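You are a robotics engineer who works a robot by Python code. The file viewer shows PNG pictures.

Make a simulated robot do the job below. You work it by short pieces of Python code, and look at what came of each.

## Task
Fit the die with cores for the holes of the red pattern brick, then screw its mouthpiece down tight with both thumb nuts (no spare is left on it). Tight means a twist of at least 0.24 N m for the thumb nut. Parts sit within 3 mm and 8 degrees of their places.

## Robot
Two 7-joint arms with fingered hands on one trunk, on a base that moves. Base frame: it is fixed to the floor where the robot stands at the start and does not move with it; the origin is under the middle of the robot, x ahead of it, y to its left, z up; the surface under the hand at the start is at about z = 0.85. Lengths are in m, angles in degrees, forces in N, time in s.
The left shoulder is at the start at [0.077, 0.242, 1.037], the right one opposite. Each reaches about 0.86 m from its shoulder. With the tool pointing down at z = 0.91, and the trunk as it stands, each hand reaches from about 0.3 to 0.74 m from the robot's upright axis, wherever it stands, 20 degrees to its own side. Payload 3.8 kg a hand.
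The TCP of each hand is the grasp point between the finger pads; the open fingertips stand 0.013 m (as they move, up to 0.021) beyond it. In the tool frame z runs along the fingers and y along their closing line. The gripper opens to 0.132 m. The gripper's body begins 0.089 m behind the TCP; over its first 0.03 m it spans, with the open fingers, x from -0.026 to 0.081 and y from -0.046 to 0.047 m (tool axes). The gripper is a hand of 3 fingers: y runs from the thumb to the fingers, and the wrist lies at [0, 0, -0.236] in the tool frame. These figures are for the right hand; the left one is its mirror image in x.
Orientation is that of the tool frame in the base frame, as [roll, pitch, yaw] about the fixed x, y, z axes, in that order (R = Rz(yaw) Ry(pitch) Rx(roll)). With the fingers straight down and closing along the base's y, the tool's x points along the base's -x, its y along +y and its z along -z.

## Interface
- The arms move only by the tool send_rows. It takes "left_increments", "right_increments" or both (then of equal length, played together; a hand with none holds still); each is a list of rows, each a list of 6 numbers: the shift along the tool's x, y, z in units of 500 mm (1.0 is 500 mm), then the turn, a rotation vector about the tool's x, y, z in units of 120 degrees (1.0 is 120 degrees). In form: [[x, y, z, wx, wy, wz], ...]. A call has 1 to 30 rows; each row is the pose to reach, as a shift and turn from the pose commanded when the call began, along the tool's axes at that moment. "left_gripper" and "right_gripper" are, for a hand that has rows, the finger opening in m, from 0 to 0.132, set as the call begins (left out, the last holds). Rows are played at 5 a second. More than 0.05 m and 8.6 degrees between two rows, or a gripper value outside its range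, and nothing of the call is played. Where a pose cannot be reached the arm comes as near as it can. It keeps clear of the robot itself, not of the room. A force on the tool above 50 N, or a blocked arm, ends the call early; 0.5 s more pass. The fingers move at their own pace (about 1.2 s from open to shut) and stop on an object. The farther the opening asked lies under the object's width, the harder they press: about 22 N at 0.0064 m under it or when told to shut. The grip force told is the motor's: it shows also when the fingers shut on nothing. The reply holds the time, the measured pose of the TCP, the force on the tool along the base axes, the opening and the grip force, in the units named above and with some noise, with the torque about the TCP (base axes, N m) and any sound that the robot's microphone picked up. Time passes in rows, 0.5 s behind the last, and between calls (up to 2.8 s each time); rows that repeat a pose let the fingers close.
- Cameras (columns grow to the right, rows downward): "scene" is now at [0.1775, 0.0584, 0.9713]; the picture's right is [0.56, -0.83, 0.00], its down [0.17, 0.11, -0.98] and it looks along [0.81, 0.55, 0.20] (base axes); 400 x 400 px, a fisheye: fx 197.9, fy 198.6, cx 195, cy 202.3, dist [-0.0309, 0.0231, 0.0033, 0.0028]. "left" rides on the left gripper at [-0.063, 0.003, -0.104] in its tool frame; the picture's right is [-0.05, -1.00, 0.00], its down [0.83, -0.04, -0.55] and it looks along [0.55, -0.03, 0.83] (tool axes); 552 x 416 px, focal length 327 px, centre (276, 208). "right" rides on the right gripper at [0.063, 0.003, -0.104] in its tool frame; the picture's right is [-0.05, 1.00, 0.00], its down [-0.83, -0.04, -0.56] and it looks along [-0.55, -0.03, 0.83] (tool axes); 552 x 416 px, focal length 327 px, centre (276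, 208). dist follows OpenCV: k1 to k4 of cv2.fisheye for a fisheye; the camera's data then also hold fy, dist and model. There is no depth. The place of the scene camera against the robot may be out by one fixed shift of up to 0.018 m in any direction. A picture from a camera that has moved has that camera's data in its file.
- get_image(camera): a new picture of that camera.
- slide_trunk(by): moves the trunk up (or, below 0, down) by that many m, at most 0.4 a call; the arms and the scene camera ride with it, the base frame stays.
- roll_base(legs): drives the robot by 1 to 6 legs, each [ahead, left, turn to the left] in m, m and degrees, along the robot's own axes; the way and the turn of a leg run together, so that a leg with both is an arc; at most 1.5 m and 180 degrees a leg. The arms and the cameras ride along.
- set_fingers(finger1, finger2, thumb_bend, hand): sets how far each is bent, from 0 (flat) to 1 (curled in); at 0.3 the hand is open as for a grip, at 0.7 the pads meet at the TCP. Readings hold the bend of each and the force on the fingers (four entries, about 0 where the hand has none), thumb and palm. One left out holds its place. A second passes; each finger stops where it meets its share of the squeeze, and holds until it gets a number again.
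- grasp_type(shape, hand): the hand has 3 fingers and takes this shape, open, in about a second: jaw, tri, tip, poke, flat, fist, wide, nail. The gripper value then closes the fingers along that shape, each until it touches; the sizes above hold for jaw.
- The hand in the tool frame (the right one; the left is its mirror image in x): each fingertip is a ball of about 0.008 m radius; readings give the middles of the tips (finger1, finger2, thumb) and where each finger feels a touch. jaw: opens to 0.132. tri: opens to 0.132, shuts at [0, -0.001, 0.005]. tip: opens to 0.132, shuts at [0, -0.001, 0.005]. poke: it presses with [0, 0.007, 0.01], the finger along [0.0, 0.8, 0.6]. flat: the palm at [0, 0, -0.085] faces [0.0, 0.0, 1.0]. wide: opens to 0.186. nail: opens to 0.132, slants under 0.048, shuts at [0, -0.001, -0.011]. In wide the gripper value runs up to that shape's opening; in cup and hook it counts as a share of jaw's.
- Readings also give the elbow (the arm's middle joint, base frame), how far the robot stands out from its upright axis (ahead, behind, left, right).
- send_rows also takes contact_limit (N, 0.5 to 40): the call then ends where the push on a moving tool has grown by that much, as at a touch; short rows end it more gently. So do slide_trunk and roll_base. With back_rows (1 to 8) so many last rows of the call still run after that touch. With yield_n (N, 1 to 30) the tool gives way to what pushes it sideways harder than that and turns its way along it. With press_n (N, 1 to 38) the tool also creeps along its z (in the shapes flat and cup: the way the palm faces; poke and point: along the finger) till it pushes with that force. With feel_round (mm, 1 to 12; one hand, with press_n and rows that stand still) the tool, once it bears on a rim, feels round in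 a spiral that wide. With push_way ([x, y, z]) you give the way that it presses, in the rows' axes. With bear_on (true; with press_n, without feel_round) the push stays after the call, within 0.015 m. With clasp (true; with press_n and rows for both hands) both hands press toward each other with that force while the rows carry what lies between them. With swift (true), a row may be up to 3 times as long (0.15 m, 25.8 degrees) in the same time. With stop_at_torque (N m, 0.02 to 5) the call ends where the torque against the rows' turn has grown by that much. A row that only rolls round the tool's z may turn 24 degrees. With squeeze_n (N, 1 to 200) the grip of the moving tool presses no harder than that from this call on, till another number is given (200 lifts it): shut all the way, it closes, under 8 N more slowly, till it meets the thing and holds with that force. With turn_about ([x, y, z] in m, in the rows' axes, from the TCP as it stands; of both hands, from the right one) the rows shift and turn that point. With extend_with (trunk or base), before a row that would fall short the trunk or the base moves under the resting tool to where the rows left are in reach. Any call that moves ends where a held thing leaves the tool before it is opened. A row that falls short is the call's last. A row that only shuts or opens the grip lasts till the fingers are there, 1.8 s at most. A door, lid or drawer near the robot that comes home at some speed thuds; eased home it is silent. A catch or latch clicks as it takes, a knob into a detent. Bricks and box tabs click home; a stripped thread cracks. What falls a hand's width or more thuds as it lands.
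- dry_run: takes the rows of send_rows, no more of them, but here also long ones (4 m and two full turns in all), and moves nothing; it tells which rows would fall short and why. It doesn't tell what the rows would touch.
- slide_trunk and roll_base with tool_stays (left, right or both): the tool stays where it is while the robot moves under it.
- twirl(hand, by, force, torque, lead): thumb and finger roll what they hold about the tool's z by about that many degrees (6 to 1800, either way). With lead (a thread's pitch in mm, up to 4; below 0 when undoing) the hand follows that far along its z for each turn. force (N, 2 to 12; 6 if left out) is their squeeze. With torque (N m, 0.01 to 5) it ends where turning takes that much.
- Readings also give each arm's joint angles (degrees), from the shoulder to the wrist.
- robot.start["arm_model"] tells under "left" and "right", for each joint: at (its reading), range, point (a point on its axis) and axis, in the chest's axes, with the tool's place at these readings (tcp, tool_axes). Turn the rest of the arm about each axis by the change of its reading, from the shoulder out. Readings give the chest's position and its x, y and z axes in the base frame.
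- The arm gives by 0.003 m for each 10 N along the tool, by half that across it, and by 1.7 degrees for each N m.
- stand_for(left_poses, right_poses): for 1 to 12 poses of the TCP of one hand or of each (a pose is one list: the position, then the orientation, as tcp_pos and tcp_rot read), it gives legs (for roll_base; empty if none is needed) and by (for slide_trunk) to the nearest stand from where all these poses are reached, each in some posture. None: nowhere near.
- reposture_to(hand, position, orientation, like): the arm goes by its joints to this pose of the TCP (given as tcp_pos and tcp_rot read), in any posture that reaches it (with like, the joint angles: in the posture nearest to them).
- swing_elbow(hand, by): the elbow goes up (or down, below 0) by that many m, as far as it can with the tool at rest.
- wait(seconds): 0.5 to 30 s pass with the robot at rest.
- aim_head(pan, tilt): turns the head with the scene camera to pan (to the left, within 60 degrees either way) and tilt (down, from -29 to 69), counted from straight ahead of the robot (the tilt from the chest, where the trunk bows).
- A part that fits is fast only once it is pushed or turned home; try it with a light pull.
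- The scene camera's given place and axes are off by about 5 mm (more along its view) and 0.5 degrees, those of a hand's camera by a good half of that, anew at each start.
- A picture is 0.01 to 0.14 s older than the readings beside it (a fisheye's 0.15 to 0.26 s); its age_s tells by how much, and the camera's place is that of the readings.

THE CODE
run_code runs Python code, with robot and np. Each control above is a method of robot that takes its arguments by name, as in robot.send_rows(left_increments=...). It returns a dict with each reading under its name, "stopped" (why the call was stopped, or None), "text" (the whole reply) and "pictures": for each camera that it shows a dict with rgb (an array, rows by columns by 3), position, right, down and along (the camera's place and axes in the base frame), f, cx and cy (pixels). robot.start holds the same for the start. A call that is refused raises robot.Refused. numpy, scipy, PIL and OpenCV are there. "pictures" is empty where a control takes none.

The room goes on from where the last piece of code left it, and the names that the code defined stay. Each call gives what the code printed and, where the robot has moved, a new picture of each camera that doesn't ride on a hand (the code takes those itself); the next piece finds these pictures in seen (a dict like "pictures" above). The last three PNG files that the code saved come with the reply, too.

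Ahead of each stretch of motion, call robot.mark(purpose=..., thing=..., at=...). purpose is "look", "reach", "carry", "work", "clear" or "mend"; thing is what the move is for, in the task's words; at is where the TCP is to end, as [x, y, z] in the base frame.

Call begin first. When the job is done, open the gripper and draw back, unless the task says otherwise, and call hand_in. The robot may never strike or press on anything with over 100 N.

Request:
begin()

```text
The code runs in /workdir/runs/start0.
clock: 0.0
left_tcp_pos: [0.3256, 0.2959, 1.2164]
left_tcp_rot: [180.0, 0.0, -179.9]
left_wrist_force: [-0.5, -1.2, -0.5]
left_ft_torque: [-0.02, -0.01, 0.0]
left_width: 0.132
left_grasp_force: 0.0
left_shape: jaw
left_bend: [0.3, 0.3, 0.3]
left_finger forces: [0.0, 0.0, 0.0, 0.0, 0.0, 0.1]
left_fingertips: [[-0.0117, 0.0744, 0.0053], [0.0113, 0.074, 0.0052], [-0.0001, -0.0749, 0.0037]]
left_joint angles: [38.4, 144.9, 27.5, 88.1, 148.9, -115.1, 123.3]
left_elbow: [0.1011, 0.4241, 1.3053]
right_tcp_pos: [0.4399, -0.0164, 1.0861]
right_tcp_rot: [-179.9, 0.0, 179.9]
right_wrist_force: [0.1, -0.6, -0.4]
right_ft_torque: [0.03, 0.04, -0.01]
right_width: 0.1319
right_grasp_force: 0.0
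right_shape: jaw
right_bend: [0.3, 0.3, 0.3]
right_finger forces: [0.0, 0.1, 0.0, 0.0, 0.0, 0.1]
right_fingertips: [[0.0119, 0.0733, 0.0054], [-0.0123, 0.0742, 0.0048], [-0.0002, -0.0755, 0.0038]]
right_joint angles: [135.9, 42.8, -56.2, 88.8, 112.0, -115.2, -5.1]
right_elbow: [0.3891, -0.2765, 1.1856]
trunk travel left (down, up): [-0.35, 0.132]
robot x, y, heading: [-0.0008, 0.0023, -0.1]
stands out: [0.486, 0.28, 0.504, 0.347]
chest position: [0.047, 0.0015, 1.0487]
chest axes: [[0.874, 0.0, -0.4859], [0.0, 1.0, 0.0], [0.4859, 0.0, 0.874]]
head pan, tilt: [34.2, -11.8]
at 0 s; pictures: scene
```

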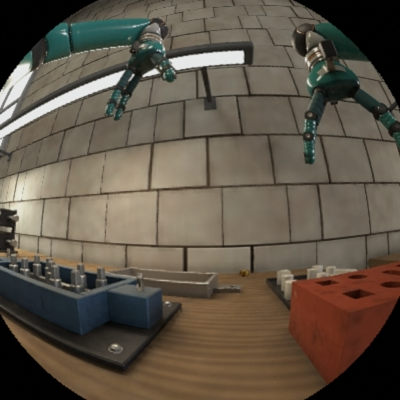

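```python
from PIL import Image
import json
print(robot.start.keys())
print(robot.start['arm_model'])
def save(p,name,scale=2):
    im=Image.fromarray(p['rgb']); im=im.resize((im.width*scale,im.height*scale),Image.LANCZOS); im.save(name)
for c in ['left','right','scene']:
    r=robot.get_image(camera=c)
    p=r['pictures'][c]
    print(c,{k:v for k,v in p.items() if k!='rgb'})
    save(p,c+'.png')
print(r['text'])
```

```text
dict_keys(['stopped', 'text', 'clock', 'left_tcp_pos', 'left_tcp_rot', 'left_wrist_force', 'left_ft_torque', 'left_width', 'left_grasp_force', 'left_shape', 'left_bend', 'left_finger forces', 'left_fingertips', 'left_joint angles', 'left_elbow', 'right_tcp_pos', 'right_tcp_rot', 'right_wrist_force', 'right_ft_torque', 'right_width', 'right_grasp_force', 'right_shape', 'right_bend', 'right_finger forces', 'right_fingertips', 'right_joint angles', 'right_elbow', 'trunk travel left (down, up)', 'robot x, y, heading', 'stands out', 'chest position', 'chest axes', 'head pan, tilt', 'pictures', 'arm_model'])
{'left': {'at': [38.4, 144.88, 27.5, 88.09, 148.92, -115.08, 123.34], 'range': [[-66.0, 170.0], [-23.0, 147.0], [-147.0, 147.0], [2.0, 144.0], [-164.0, 164.0], [-115.0, 115.0], [-172.0, 172.0]], 'point': [[0.02, 0.1739, 0.0], [0.0327, 0.2416, 0.0042], [-0.0041, 0.301, 0.0711], [-0.0759, 0.4244, 0.2484], [-0.0442, 0.3958, 0.3385], [0.0479, 0.2953, 0.4881], [0.0746, 0.2953, 0.4401]], 'axis': [[0.0, -0.9553, -0.2955], [0.7837, -0.1835, 0.5934], [0.3798, -0.6143, -0.6916], [0.7978, 0.5959, -0.0912], [-0.4553, 0.4964, -0.7391], [-0.4793, -0.8362, -0.2664], [-0.4866, 0.0006, 0.8737]], 'slides': [False, False, False, False, False, False, False], 'tcp': [0.1629, 0.2952, 0.2816], 'tool_axes': [[-0.8737, -0.0014, -0.4866], [-0.0009, 1.0, -0.0012], [0.4866, -0.0006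, -0.8737]]}, 'right': {'at': [135.88, 42.84, -56.17, 88.84, 111.97, -115.17, -5.07], 'range': [[-66.0, 170.0], [-23.0, 147.0], [-147.0, 147.0], [2.0, 144.0], [-164.0, 164.0], [-115.0, 115.0], [-172.0, 172.0]], 'point': [[0.02, -0.1739, 0.0], [0.0342, -0.2326, 0.0335], [0.0949, -0.2541, 0.1056], [0.2321, -0.2775, 0.2857], [0.2378, -0.1987, 0.3467], [0.2101, -0.0163, 0.4298], [0.2368, -0.0163, 0.3817]], 'axis': [[0.0, -0.9553, 0.2955], [0.7178, -0.2057, -0.6651], [0.6276, -0.2224, 0.7461], [-0.7641, -0.3597, 0.5355], [-0.1366, 0.9015, 0.4107], [0.8706, -0.0886, 0.484], [0.4859, 0.0001, -0.874]], 'slides': [False, False, False, False, False, False, False], 'tcp': [0.325, -0.0163, 0.2232], 'tool_axes': [[-0.874, 0.0001, -0.4859], [0.0001, 1.0, 0.0001], [0.4859, 0.0001, -0.874]]}}
left {'position': array([0.3884, 0.2984, 1.3185]), 'right': array([ 0.054 , -0.9986,  0.002 ]), 'down': array([-0.8306, -0.0437,  0.5553]), 'along': array([-0.5543, -0.0316, -0.8316]), 'f': 327.2, 'cx': 276.0, 'cy': 208.0, 'age_s': 0.042}
right {'position': array([ 0.3769, -0.0129,  1.1902]), 'right': array([ 5.240e-02,  9.986e-01, -1.000e-04]), 'down': array([ 0.8301, -0.0434,  0.5559]), 'along': array([ 0.5552, -0.0293, -0.8312]), 'f': 327.2, 'cx': 276.0, 'cy': 208.0, 'age_s': 0.04}
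scene {'position': array([0.1775, 0.0584, 0.9713]), 'right': array([ 0.5616, -0.8274,  0.    ]), 'down': array([ 0.1689,  0.1147, -0.9789]), 'along': array([0.81  , 0.5498, 0.2042]), 'f': 197.9, 'cx': 195.0, 'cy': 202.3, 'fy': 198.6, 'dist': array([-0.0309,  0.0231,  0.0033,  0.0028]), 'model': 'fisheye', 'age_s': 0.239}
taken
at 0 s; pictures: left.png, right.png, scene.png
```

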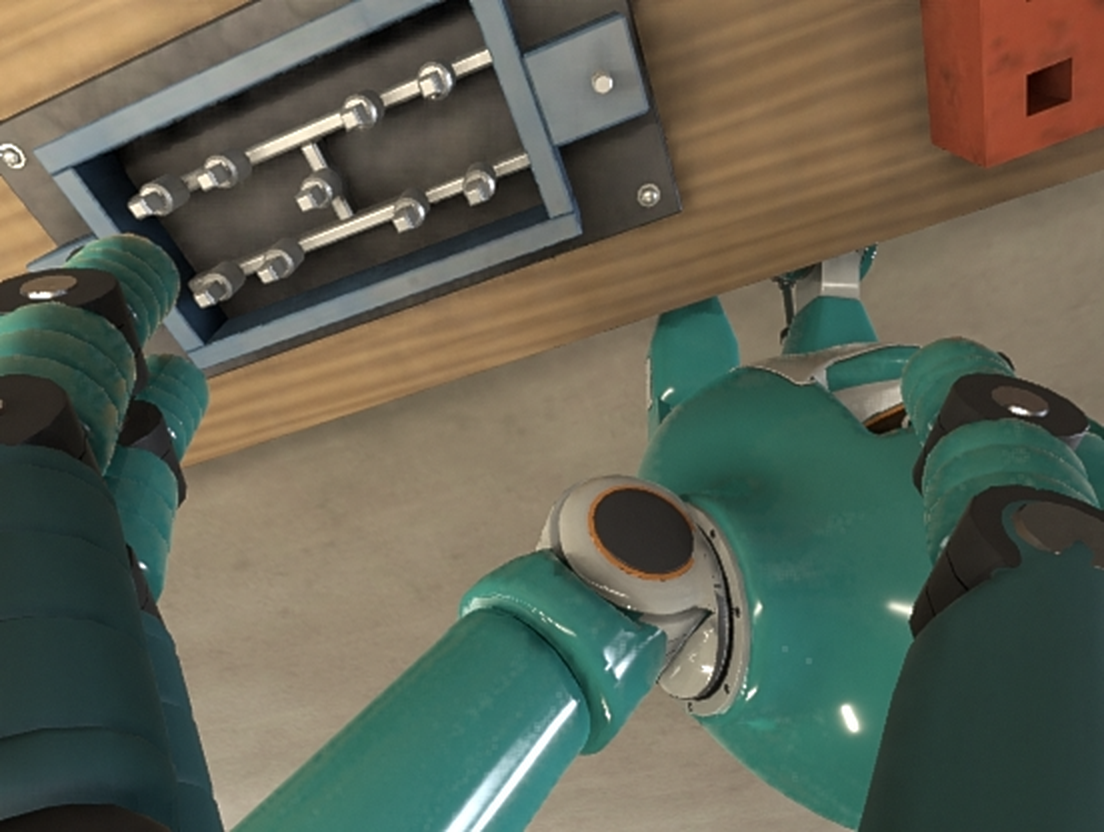

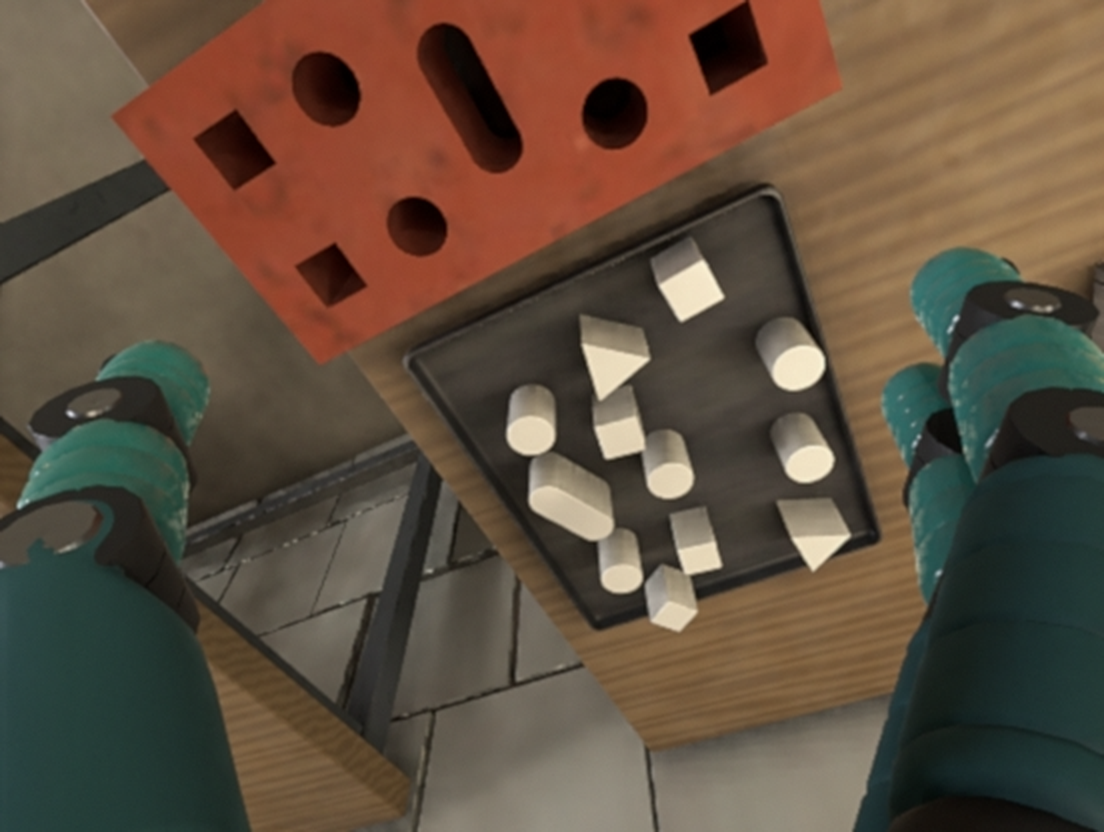

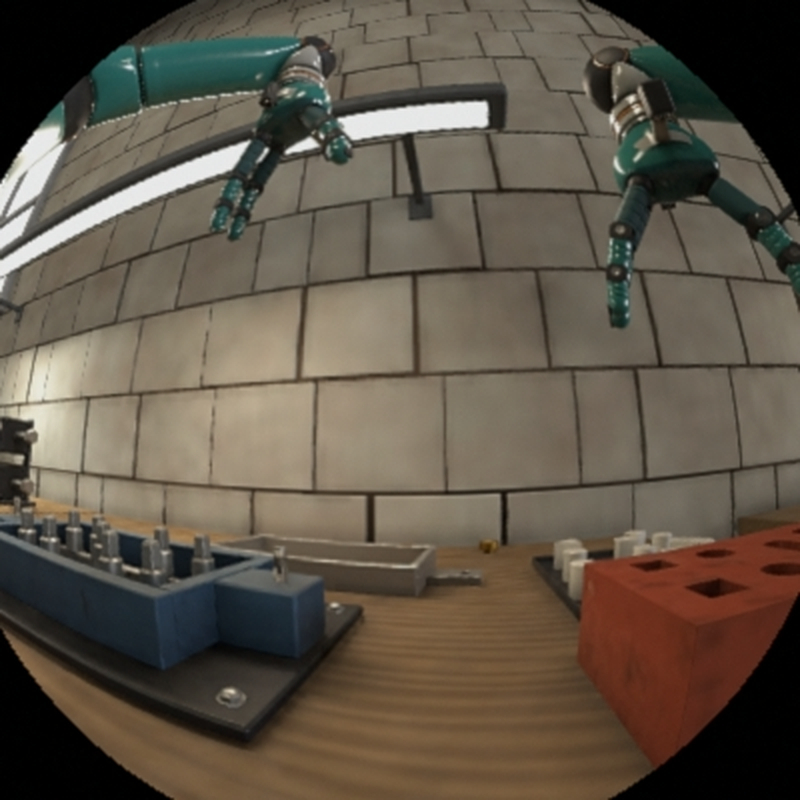

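```python
import cv2
from scipy.spatial.transform import Rotation as Rot
P0={c:robot.get_image(camera=c)['pictures'][c] for c in ['left','right','scene']}
def ray(p,u,v):
    if p.get('model')=='fisheye':
        K=np.array([[p['f'],0,p['cx']],[0,p['fy'],p['cy']],[0,0,1.]])
        xd=(u-p['cx'])/p['f']; yd=(v-p['cy'])/p['fy']; td=np.hypot(xd,yd); k=p['dist']; t=td
        for _ in range(20):
            t=t-(t*(1+k[0]*t**2+k[1]*t**4+k[2]*t**6+k[3]*t**8)-td)/(1+3*k[0]*t**2+5*k[1]*t**4+7*k[2]*t**6+9*k[3]*t**8)
        d=np.array([np.sin(t)*xd/max(td,1e-9),np.sin(t)*yd/max(td,1e-9),np.cos(t)])
    else:
        d=np.array([(u-p['cx'])/p['f'],(v-p['cy'])/p['f'],1.])
    w=d[0]*np.array(p['right'])+d[1]*np.array(p['down'])+d[2]*np.array(p['along'])
    return w/np.linalg.norm(w)
def onz(p,u,v,z):
    d=ray(p,u,v); o=np.array(p['position']); return o+d*(z-o[2])/d[2]
def proj(p,X):
    X=np.atleast_2d(X)-np.array(p['position'])
    x=X@np.array(p['right']);y=X@np.array(p['down']);z=X@np.array(p['along'])
    if p.get('model')=='fisheye':
        r=np.hypot(x,y); t=np.arctan2(r,z); k=p['dist']; td=t*(1+k[0]*t**2+k[1]*t**4+k[2]*t**6+k[3]*t**8)
        return np.stack([p['cx']+p['f']*td*x/r,p['cy']+p['fy']*td*y/r],1)
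    return np.stack([p['cx']+p['f']*x/z,p['cy']+p['f']*y/z],1)
def tri(obs):
    A=np.zeros((3,3));b=np.zeros(3)
    for p,u,v in obs:
        d=ray(p,u,v);M=np.eye(3)-np.outer(d,d);A+=M;b+=M@np.array(p['position'])
    X=np.linalg.solve(A,b)
    return X,[np.round(proj(p,X)[0]-[u,v],1) for p,u,v in obs]
np.set_printoptions(precision=4,suppress=True,linewidth=150)
L,R_,S=P0['left'],P0['right'],P0['scene']
print('stud',tri([(L,301,41),(S,140,274)]))
print('plate screw',tri([(L,324,97),(S,115,348)]))
print('brick corner',tri([(L,493,82),(R_,57,59),(S,348,312)]))
print('brick sq',tri([(L,525,44),(R_,117,75),(S,358,294)]))
for n,(u,v) in dict(tray1=(203,178),tray2=(386,92),tray3=(440,270),tray4=(298,315),tablec=(324,374)).items(): print(n,onz(R_,u,v,0.85))
for n,(u,v) in dict(nut=(244,277),mp1=(209,298),mp2=(240,292)).items(): print(n,onz(S,u,v,0.85))
def crop(p,box,name,scale=4):
    im=Image.fromarray(p['rgb']).crop(box); im=im.resize((im.width*scale,im.height*scale),Image.BICUBIC); im.save(name)
crop(S,(0,200,400,400),'a.png',4)
```

```text
stud (array([0.3469, 0.2661, 0.928 ]), [array([ 2.4, -2.8]), array([-2.7, -0.2])])
plate screw (array([0.2726, 0.223 , 0.8605]), [array([ 1.8, -2.3]), array([-3.6, -0.4])])
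brick corner (array([ 0.3526, -0.0185,  0.9482]), [array([ 86.9, -30.9]), array([ 207.1, -120.1]), array([ 49.5, -55.3])])
brick sq (array([ 0.3864, -0.0326,  0.9281]), [array([ 71.8, -31.3]), array([131. , -67.3]), array([ 38.9, -21.1])])
tray1 [ 0.5572 -0.1086  0.85  ]
tray2 [0.469  0.0936 0.85  ]
tray3 [0.7231 0.2041 0.85  ]
tray4 [ 0.8118 -0.0005  0.85  ]
tablec [0.9865 0.0461 0.85  ]
nut [0.8224 0.2935 0.85  ]
mp1 [0.5435 0.2705 0.85  ]
mp2 [0.6202 0.2292 0.85  ]
at 0 s; pictures: a.png
```

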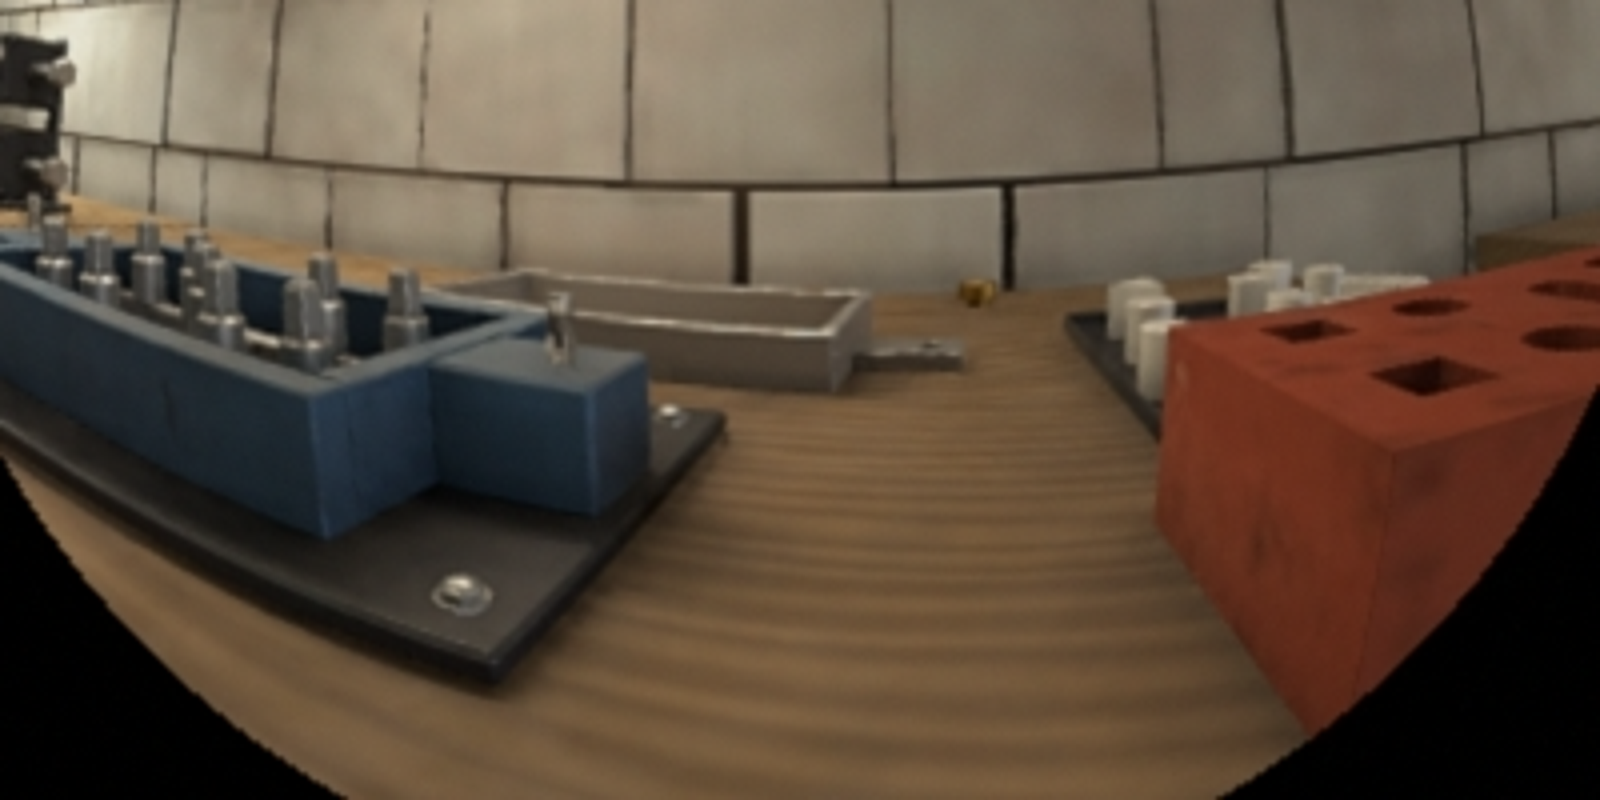

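```python
robot.mark(purpose="look",thing="die, pattern brick and cores",at=[0.44,-0.016,1.21])
r=robot.slide_trunk(by=0.125); print(r['text'])
r=robot.aim_head(pan=30,tilt=5); print(r['text'])
P1={c:robot.get_image(camera=c)['pictures'][c] for c in ['left','right','scene']}
for c in P1: save(P1[c],c+'.png',3 if c=='scene' else 2); print({k:v for k,v in P1[c].items() if k!='rgb'})
```

```text
clock: 2.7
left_tcp_pos: [0.3269, 0.2954, 1.3399]
left_tcp_rot: [180.0, -0.1, 180.0]
left_wrist_force: [0.2, -0.3, -0.8]
left_ft_torque: [0.04, -0.03, -0.03]
left_width: 0.132
left_grasp_force: 0.1
left_shape: jaw
left_bend: [0.3, 0.3, 0.3]
left_finger forces: [0.0, 0.1, 0.0, 0.0, 0.0, 0.0]
left_fingertips: [[-0.0117, 0.0744, 0.0053], [0.0113, 0.074, 0.0052], [-0.0001, -0.0749, 0.0037]]
left_joint angles: [-0.9, 147.2, 39.4, 79.4, 146.2, -110.9, 116.8]
left_elbow: [0.0763, 0.4028, 1.4468]
right_tcp_pos: [0.4401, -0.0155, 1.2097]
right_tcp_rot: [-179.8, -0.1, 179.9]
right_wrist_force: [0.2, 0.4, -1.2]
right_ft_torque: [-0.02, -0.01, 0.01]
right_width: 0.1319
right_grasp_force: 0.0
right_shape: jaw
right_bend: [0.3, 0.3, 0.3]
right_finger forces: [0.1, 0.0, 0.0, 0.1, 0.1, 0.0]
right_fingertips: [[0.0119, 0.0733, 0.0054], [-0.0123, 0.0742, 0.0048], [-0.0002, -0.0755, 0.0038]]
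right_joint angles: [114.4, 34.6, -55.4, 76.0, 104.5, -115.2, -17.3]
right_elbow: [0.3358, -0.2619, 1.3156]
trunk travel left (down, up): [-0.475, 0.007]
robot x, y, heading: [-0.0007, 0.0023, -0.1]
stands out: [0.486, 0.28, 0.481, 0.335]
chest position: [-0.0112, 0.0001, 1.1763]
chest axes: [[0.9875, 0.0, -0.1575], [0.0, 1.0, 0.0], [0.1575, 0.0, 0.9875]]
head pan, tilt: [34.2, -0.1]
clock: 3.7
left_tcp_pos: [0.3266, 0.2951, 1.342]
left_tcp_rot: [180.0, 0.0, 180.0]
left_wrist_force: [0.3, -0.9, -0.5]
left_ft_torque: [0.0, -0.01, 0.0]
left_width: 0.132
left_grasp_force: 0.0
left_shape: jaw
left_bend: [0.3, 0.3, 0.3]
left_finger forces: [0.1, 0.0, 0.0, 0.0, 0.1, 0.0]
left_fingertips: [[-0.0117, 0.0744, 0.0053], [0.0113, 0.074, 0.0052], [-0.0001, -0.0749, 0.0037]]
left_joint angles: [-0.8, 147.2, 39.4, 79.4, 146.2, -110.9, 116.8]
left_elbow: [0.0786, 0.3995, 1.4494]
right_tcp_pos: [0.4399, -0.0165, 1.2111]
right_tcp_rot: [-179.8, 0.0, 179.9]
right_wrist_force: [0.0, 0.0, 0.4]
right_ft_torque: [0.0, -0.02, 0.02]
right_width: 0.1319
right_grasp_force: 0.1
right_shape: jaw
right_bend: [0.3, 0.3, 0.3]
right_finger forces: [0.1, 0.1, 0.0, 0.0, 0.0, 0.0]
right_fingertips: [[0.0119, 0.0733, 0.0054], [-0.0123, 0.0742, 0.0048], [-0.0002, -0.0755, 0.0038]]
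right_joint angles: [114.5, 34.6, -55.4, 76.0, 104.6, -115.2, -17.3]
right_elbow: [0.3358, -0.2619, 1.3156]
trunk travel left (down, up): [-0.475, 0.007]
robot x, y, heading: [-0.0008, 0.0023, -0.1]
stands out: [0.485, 0.28, 0.481, 0.335]
chest position: [-0.0115, 0.0001, 1.1763]
chest axes: [[0.9876, 0.0, -0.1572], [0.0, 1.0, 0.0], [0.1572, 0.0, 0.9876]]
head pan, tilt: [30.1, 4.9]
{'position': array([0.3889, 0.2988, 1.444 ]), 'right': array([ 0.0534, -0.9985,  0.0012]), 'down': array([-0.8299, -0.0437,  0.5563]), 'along': array([-0.5554, -0.0307, -0.831 ]), 'f': 327.2, 'cx': 276.0, 'cy': 208.0, 'age_s': 0.031}
{'position': array([ 0.3756, -0.0133,  1.3142]), 'right': array([ 0.053 ,  0.9986, -0.0014]), 'down': array([ 0.8307, -0.0433,  0.555 ]), 'along': array([ 0.5542, -0.0305, -0.8319]), 'f': 327.2, 'cx': 276.0, 'cy': 208.0, 'age_s': 0.028}
{'position': array([0.2062, 0.0568, 1.0971]), 'right': array([ 0.5011, -0.8654,  0.    ]), 'down': array([-0.0747, -0.0432, -0.9963]), 'along': array([ 0.8622,  0.4993, -0.0863]), 'f': 197.9, 'cx': 195.0, 'cy': 202.3, 'fy': 198.6, 'dist': array([-0.0309,  0.0231,  0.0033,  0.0028]), 'model': 'fisheye', 'age_s': 0.228}
at 4 s; pictures: scene, left.png, right.png, scene.png
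```

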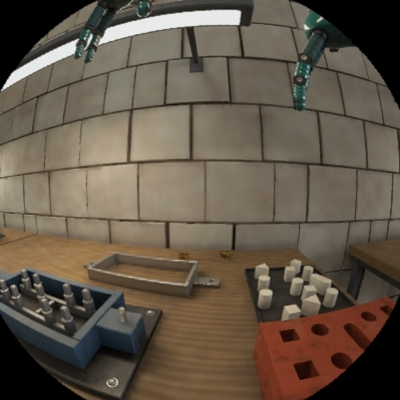

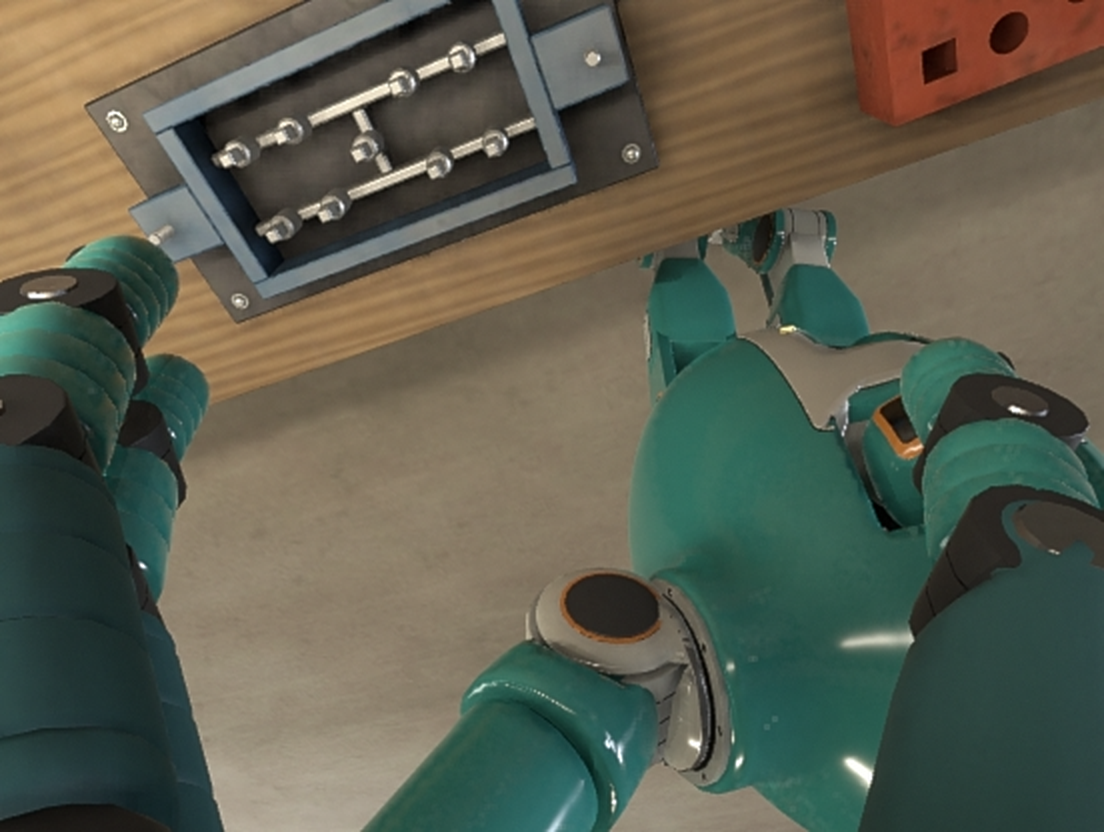

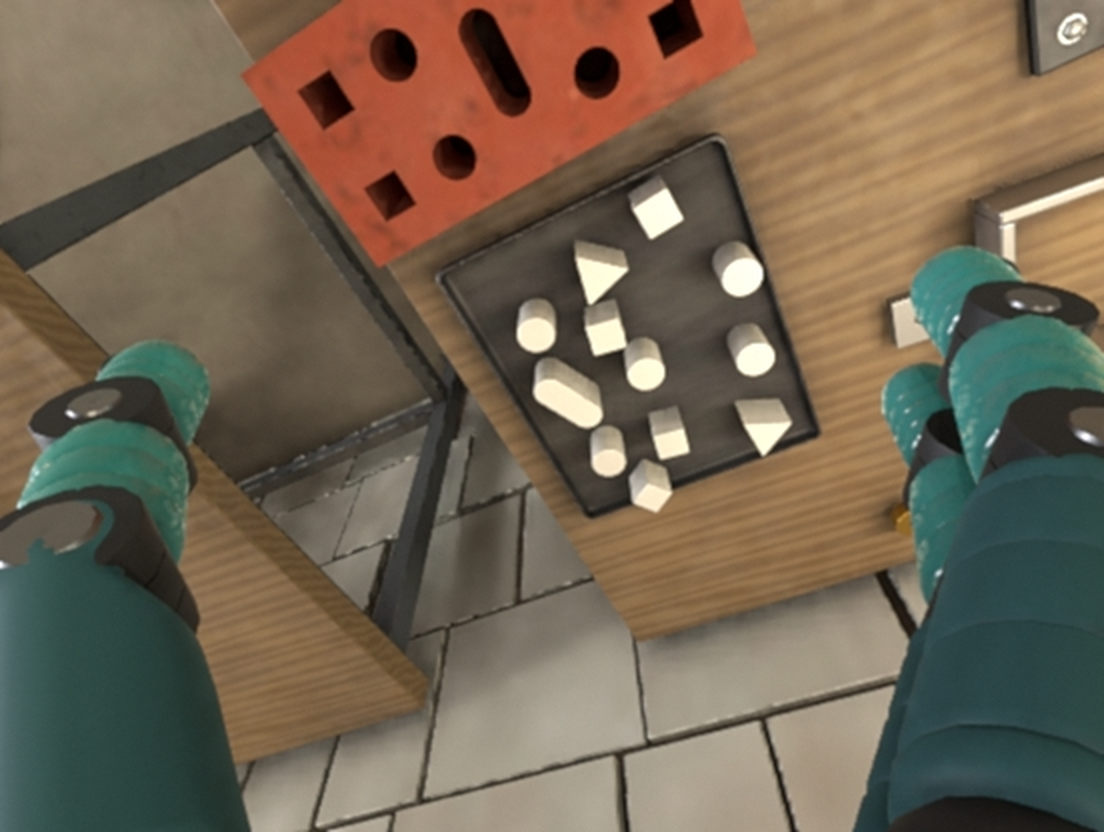

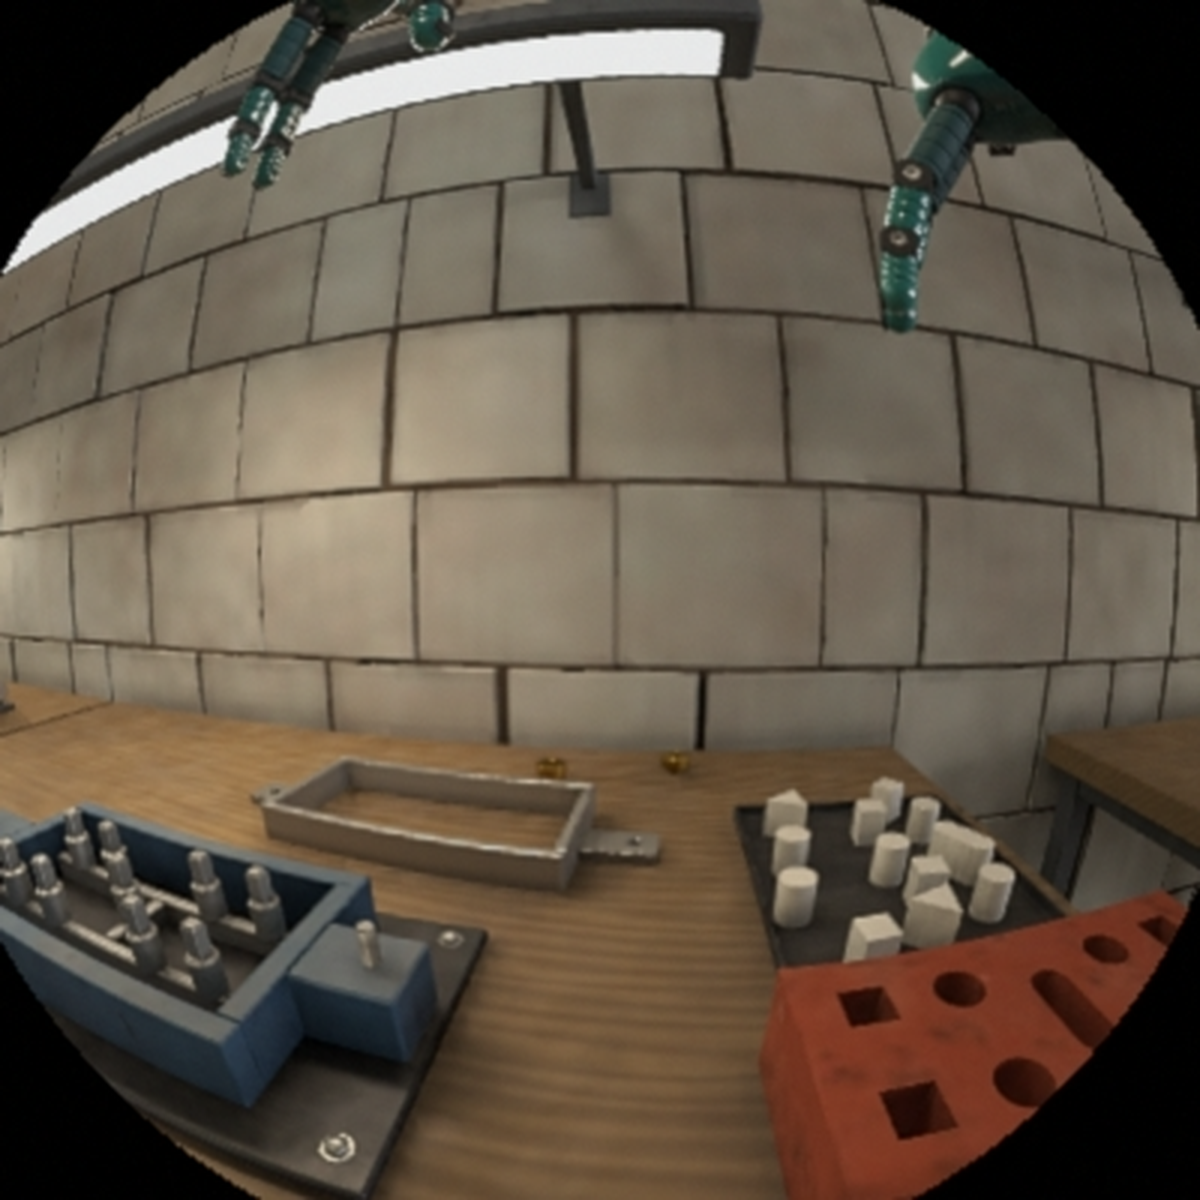

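```python
L1,R1,S1=P1['left'],P1['right'],P1['scene']
crop(R_,(190,90,450,330),'a.png',5)
crop(R1,(210,55,420,270),'b.png',6)
crop(R_,(40,0,430,190),'c.png',4)
```

```text
at 4 s; pictures: a.png, b.png, c.png
```

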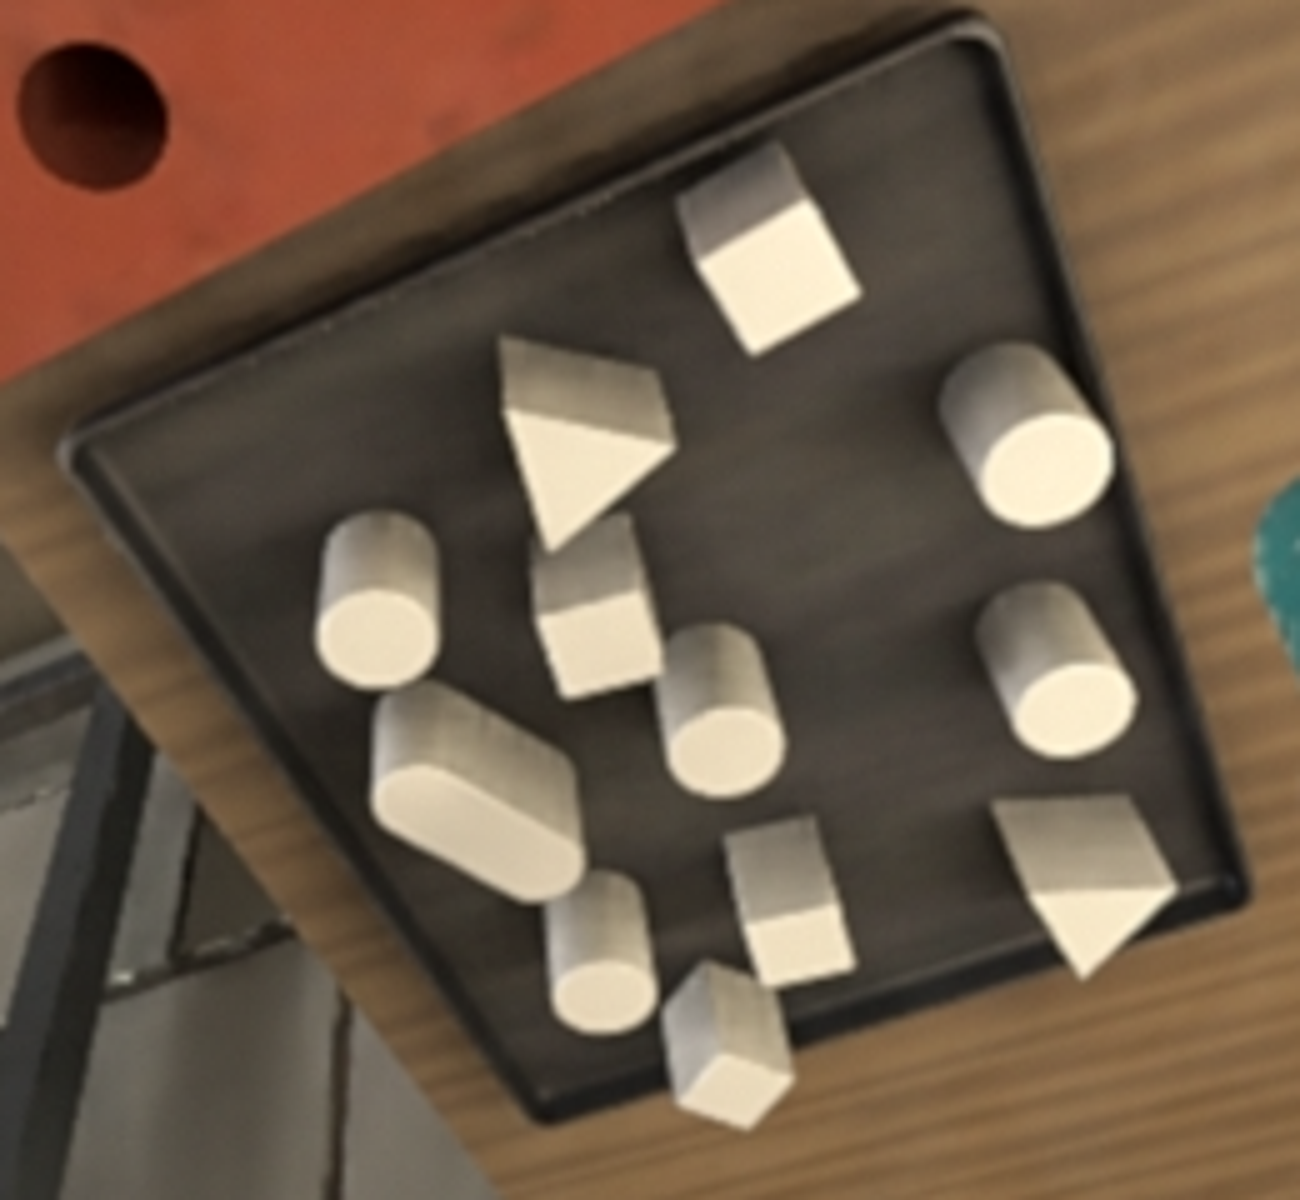

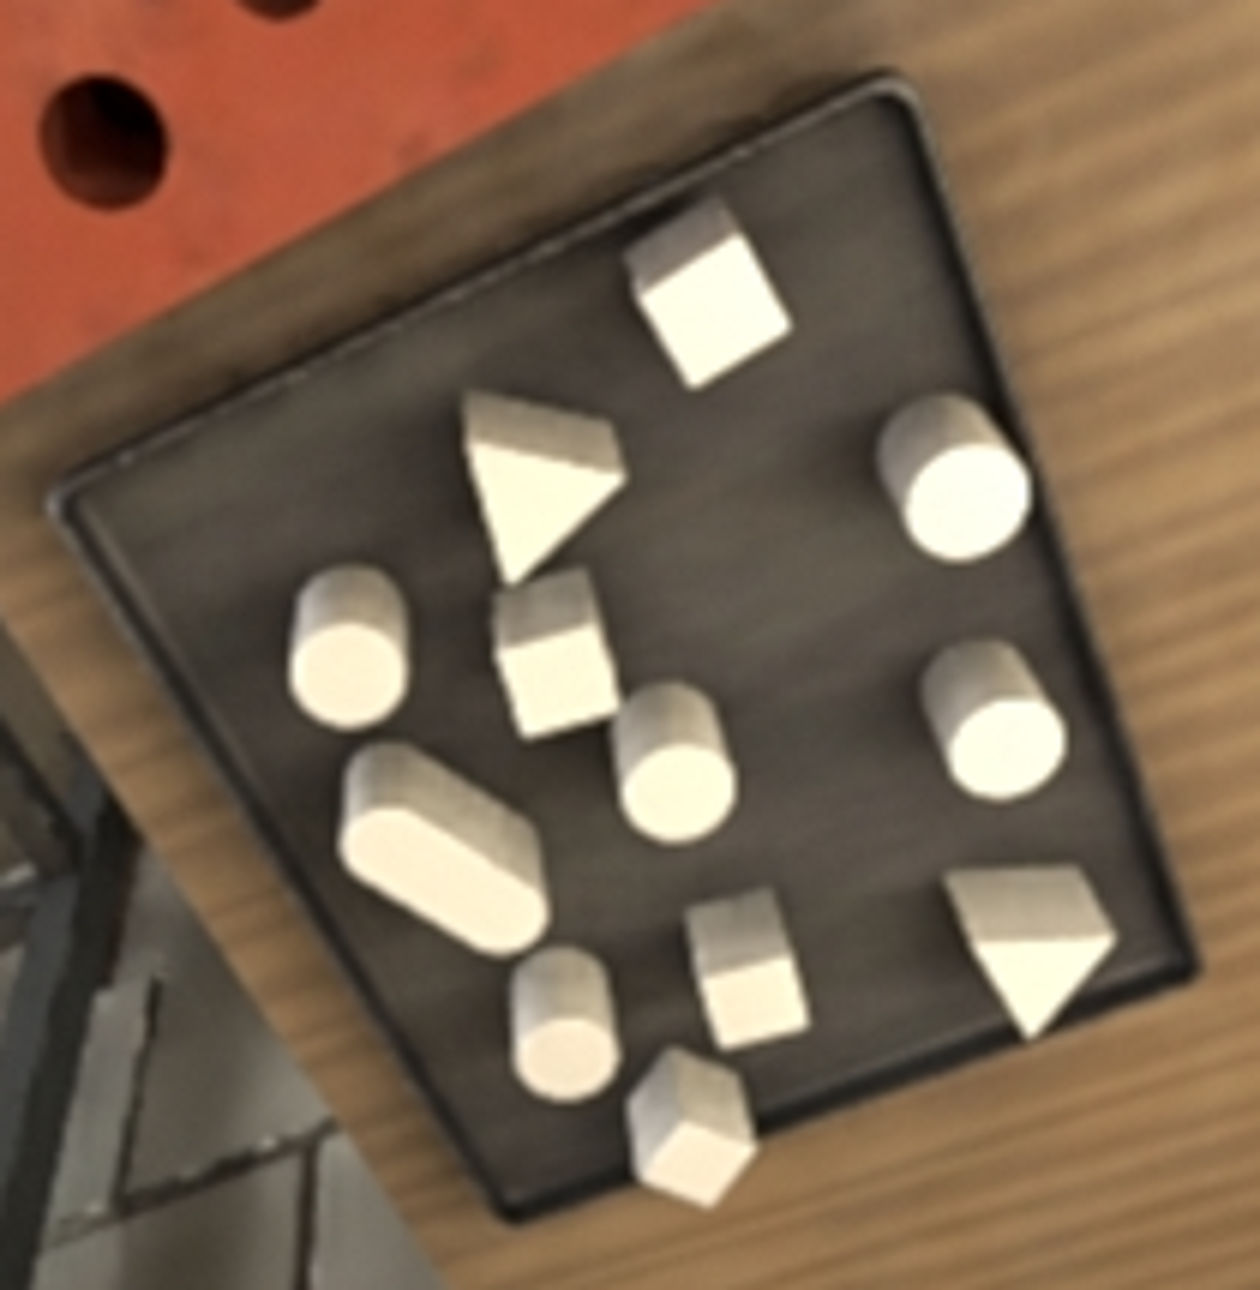

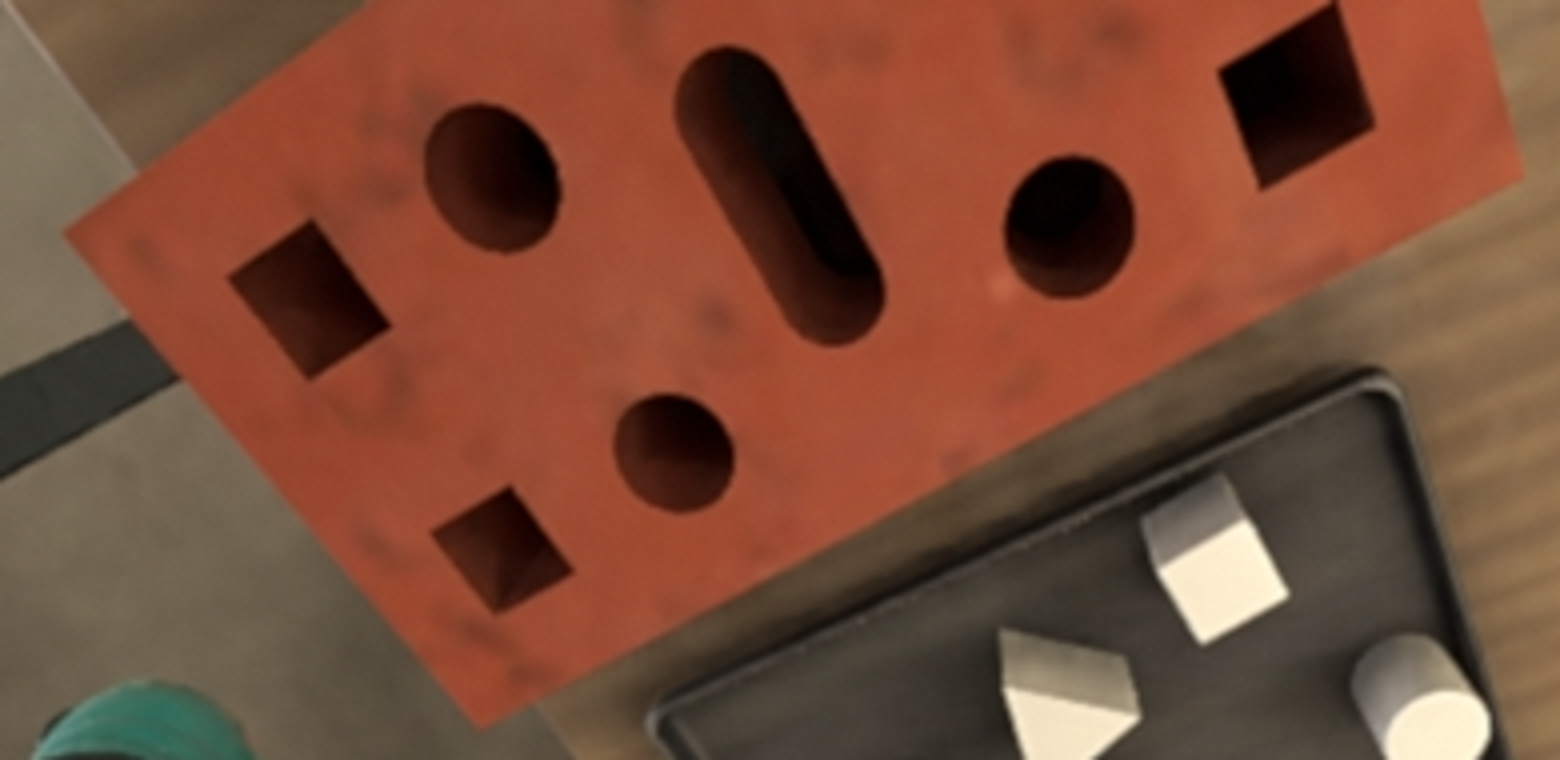

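```python
A=lambda X,Y:(R_,190+X/5,90+Y/5)
B=lambda X,Y:(R1,210+X/6,55+Y/6)
C=lambda X,Y:(R_,40+X/4,Y/4)
S1p=lambda X,Y:(S1,X/3,Y/3)
cores=dict(sq1=((780,276),(715,310),(874,926)),tr1=((578,468),(535,505),None),r1=((1047,470),(966,503),(797,876)),r2=((1075,709),(1007,749),(791,833)),
 r3=((377,639),(349,675),(994,873)),r4=((724,751),(677,793),(892,840)),r5=((604,996),(566,1057),(925,804)),sq2=((602,646),(560,678),(928,863)),sq3=((798,945),(754,1001),(870,804)),sq4=((736,1090),(700,1164),(886,783)),slot=((478,832),(445,880),(962,832)),tr2=((1095,920),(1035,972),None))
for k,(a,b,s) in cores.items():
    X,e=tri([A(*a),B(*b)]); print(k,X,e, (tri([A(*a),B(*b),S1p(*s)]) if s else ''))
print('brick')
for a,b in [((65,234),(243,75)),((482,730),(383,266)),((1524,176),(757,52))]:
    print(tri([C(*a),(R1,b[0]/2,b[1]/2)]))
Lp=lambda X,Y:(L,X/2,Y/2)
L1p=lambda X,Y:(L1,X/2,Y/2)
print('stud',tri([Lp(602,82),L1p(593,58),S1p(366,926)]))
print('stud2',tri([L1p(155,238),(S,8.5,249)]))
print('die corner',tri([Lp(580,232),L1p(576,181),S1p(250,1104)]))
print('nuts',onz(S1,551/3,770/3,0.857),onz(S1,676/3,765/3,0.857),tri([S1p(676,765),(S,244,273),(R1,452,259)]))
for X,Y in [(265,835),(565,890),(655,865),(635,842),(275,791)]: print(onz(S1,X/3,Y/3,0.85))
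```

```text
sq1 [0.4993 0.0453 0.908 ] [array([ 0.2, -0.1]), array([-0.1,  0.1])] (array([0.5019, 0.0455, 0.9   ]), [array([-1.2, -0.9]), array([-0.8,  0.2]), array([-1.1, -0.6])])
tr1 [0.5437 0.0085 0.898 ] [array([-0.2,  0.1]), array([ 0.1, -0. ])] 
r1 [0.5468 0.1032 0.9018] [array([ 0.1, -0.1]), array([-0.1,  0.1])] (array([0.5471, 0.1018, 0.9001]), [array([-1.8, -0.6]), array([-1.5, -0.1]), array([-1.6, -1. ])])
r2 [0.6116 0.1207 0.8983] [array([ 0.2, -0.1]), array([-0.2,  0.1])] (array([0.6107, 0.1186, 0.8989]), [array([-1.3, -0.3]), array([-1.4, -0.2]), array([-1.3, -0.7])])
r3 [ 0.582  -0.0355  0.9013] [array([-0.3,  0. ]), array([0.2, 0. ])] (array([ 0.5844, -0.0363,  0.8969]), [array([-0.7, -0.5]), array([-0.1,  0.2]), array([-0.4, -0.2])])
r4 [0.619  0.0418 0.8993] [array([-0.,  0.]), array([0., 0.])] (array([0.619 , 0.0408, 0.8987]), [array([-1. , -0.3]), array([-0.7, -0.2]), array([-0.9, -0.4])])
r5 [0.6992 0.0147 0.8988] [array([-0.2,  0. ]), array([ 0.2, -0. ])] (array([0.7009, 0.0137, 0.8963]), [array([-1.2, -0.5]), array([-0.5, -0.1]), array([-0.8, -0.4])])
sq2 [0.5827 0.013  0.9065] [array([-0.,  0.]), array([0., 0.])] (array([0.5866, 0.0129, 0.8995]), [array([-0.8, -0.8]), array([-0.5,  0.3]), array([-0.6, -0.4])])
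sq3 [0.6835 0.0635 0.8986] [array([0.1, 0. ]), array([-0.1,  0. ])] (array([0.6828, 0.0624, 0.8989]), [array([-0.7, -0.2]), array([-0.7, -0.2]), array([-0.7, -0.4])])
sq4 [0.7414 0.0516 0.8958] [array([0.2, 0. ]), array([-0.1,  0. ])] (array([0.7391, 0.0503, 0.8976]), [array([-0.5,  0. ]), array([-0.7, -0.3]), array([-0.6, -0.2])])
slot [ 0.6421 -0.0155  0.8979] [array([-0.1,  0. ]), array([ 0.1, -0. ])] (array([ 0.6404, -0.016 ,  0.8999]), [array([-0.5,  0.1]), array([-0.2, -0.2]), array([-0.4, -0.1])])
tr2 [0.6762 0.1351 0.9009] [array([-0.,  0.]), array([ 0., -0.])] 
brick
(array([ 0.4103, -0.18  ,  0.9239]), [array([-1. , -1.6]), array([0.6, 1.2])])
(array([ 0.5136, -0.1228,  0.9367]), [array([-0.3, -0.1]), array([0.2, 0.1])])
(array([0.4133, 0.0887, 0.9325]), [array([ 1.1, -2.1]), array([-0.7,  1.5])])
stud (array([0.3461, 0.2659, 0.9235]), [array([ 2.2, -2.4]), array([ 0.9, -1.7]), array([-3.7,  0.2])])
stud2 (array([0.1983, 0.6078, 0.9264]), [array([ 0., -0.]), array([-0., -0.])])
die corner (array([0.2494, 0.2669, 0.8647]), [array([ 2.5, -5.1]), array([ 1.8, -2.4]), array([-9., -0.])])
nuts [0.7371 0.4088 0.857 ] [0.8205 0.2902 0.857 ] (array([0.802 , 0.2852, 0.8664]), [array([-0.5, -0.7]), array([0.3, 0.3]), array([-0.7, -0.4])])
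[0.4377 0.53   0.85  ]
[0.5363 0.2654 0.85  ]
[0.6049 0.2219 0.85  ]
[0.6353 0.2546 0.85  ]
[0.5041 0.6191 0.85  ]
at 4 s; pictures: none, as the robot has not moved
```

```python
from PIL import ImageDraw
def rect(p,z,xr,yr,res=0.00025,grid=0.02,name=None):
    # up = +x, left = +y
    xs=np.arange(xr[1],xr[0],-res); ys=np.arange(yr[1],yr[0],-res)
    XX,YY=np.meshgrid(xs,ys,indexing='ij')
    uv=proj(p,np.stack([XX.ravel(),YY.ravel(),np.full(XX.size,z)],1)).reshape(XX.shape+(2,)).astype(np.float32)-0.5
    im=cv2.remap(p['rgb'],uv[...,0],uv[...,1],cv2.INTER_CUBIC)
    I=Image.fromarray(im); d=ImageDraw.Draw(I)
    if grid:
        for x in np.arange(np.ceil(xr[0]/grid)*grid,xr[1],grid):
            r=(xr[1]-x)/res; d.line([(0,r),(12,r)],fill=(0,255,0)); d.text((14,r-5),'%.3f'%x,fill=(0,255,0))
            for y in np.arange(np.ceil(yr[0]/grid)*grid,yr[1],grid):
                c=(yr[1]-y)/res; d.line([(c-2,r),(c+2,r)],fill=(0,255,0)); d.line([(c,r-2),(c,r+2)],fill=(0,255,0))
        for y in np.arange(np.ceil(yr[0]/grid)*grid,yr[1],grid):
            c=(yr[1]-y)/res; d.line([(c,0),(c,12)],fill=(0,255,0)); d.text((c-14,14),'%.3f'%y,fill=(0,255,0))
    if name: I.save(name)
    return im
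rect(R_,0.899,(0.46,0.78),(-0.08,0.18),name='a.png')
rect(R_,0.922,(0.30,0.55),(-0.2,0.12),name='b.png')
rect(L1,0.922,(0.12,0.44),(0.2,0.66),res=0.0003,name='c.png');
```

```text
at 4 s; pictures: a.png, b.png, c.png
```

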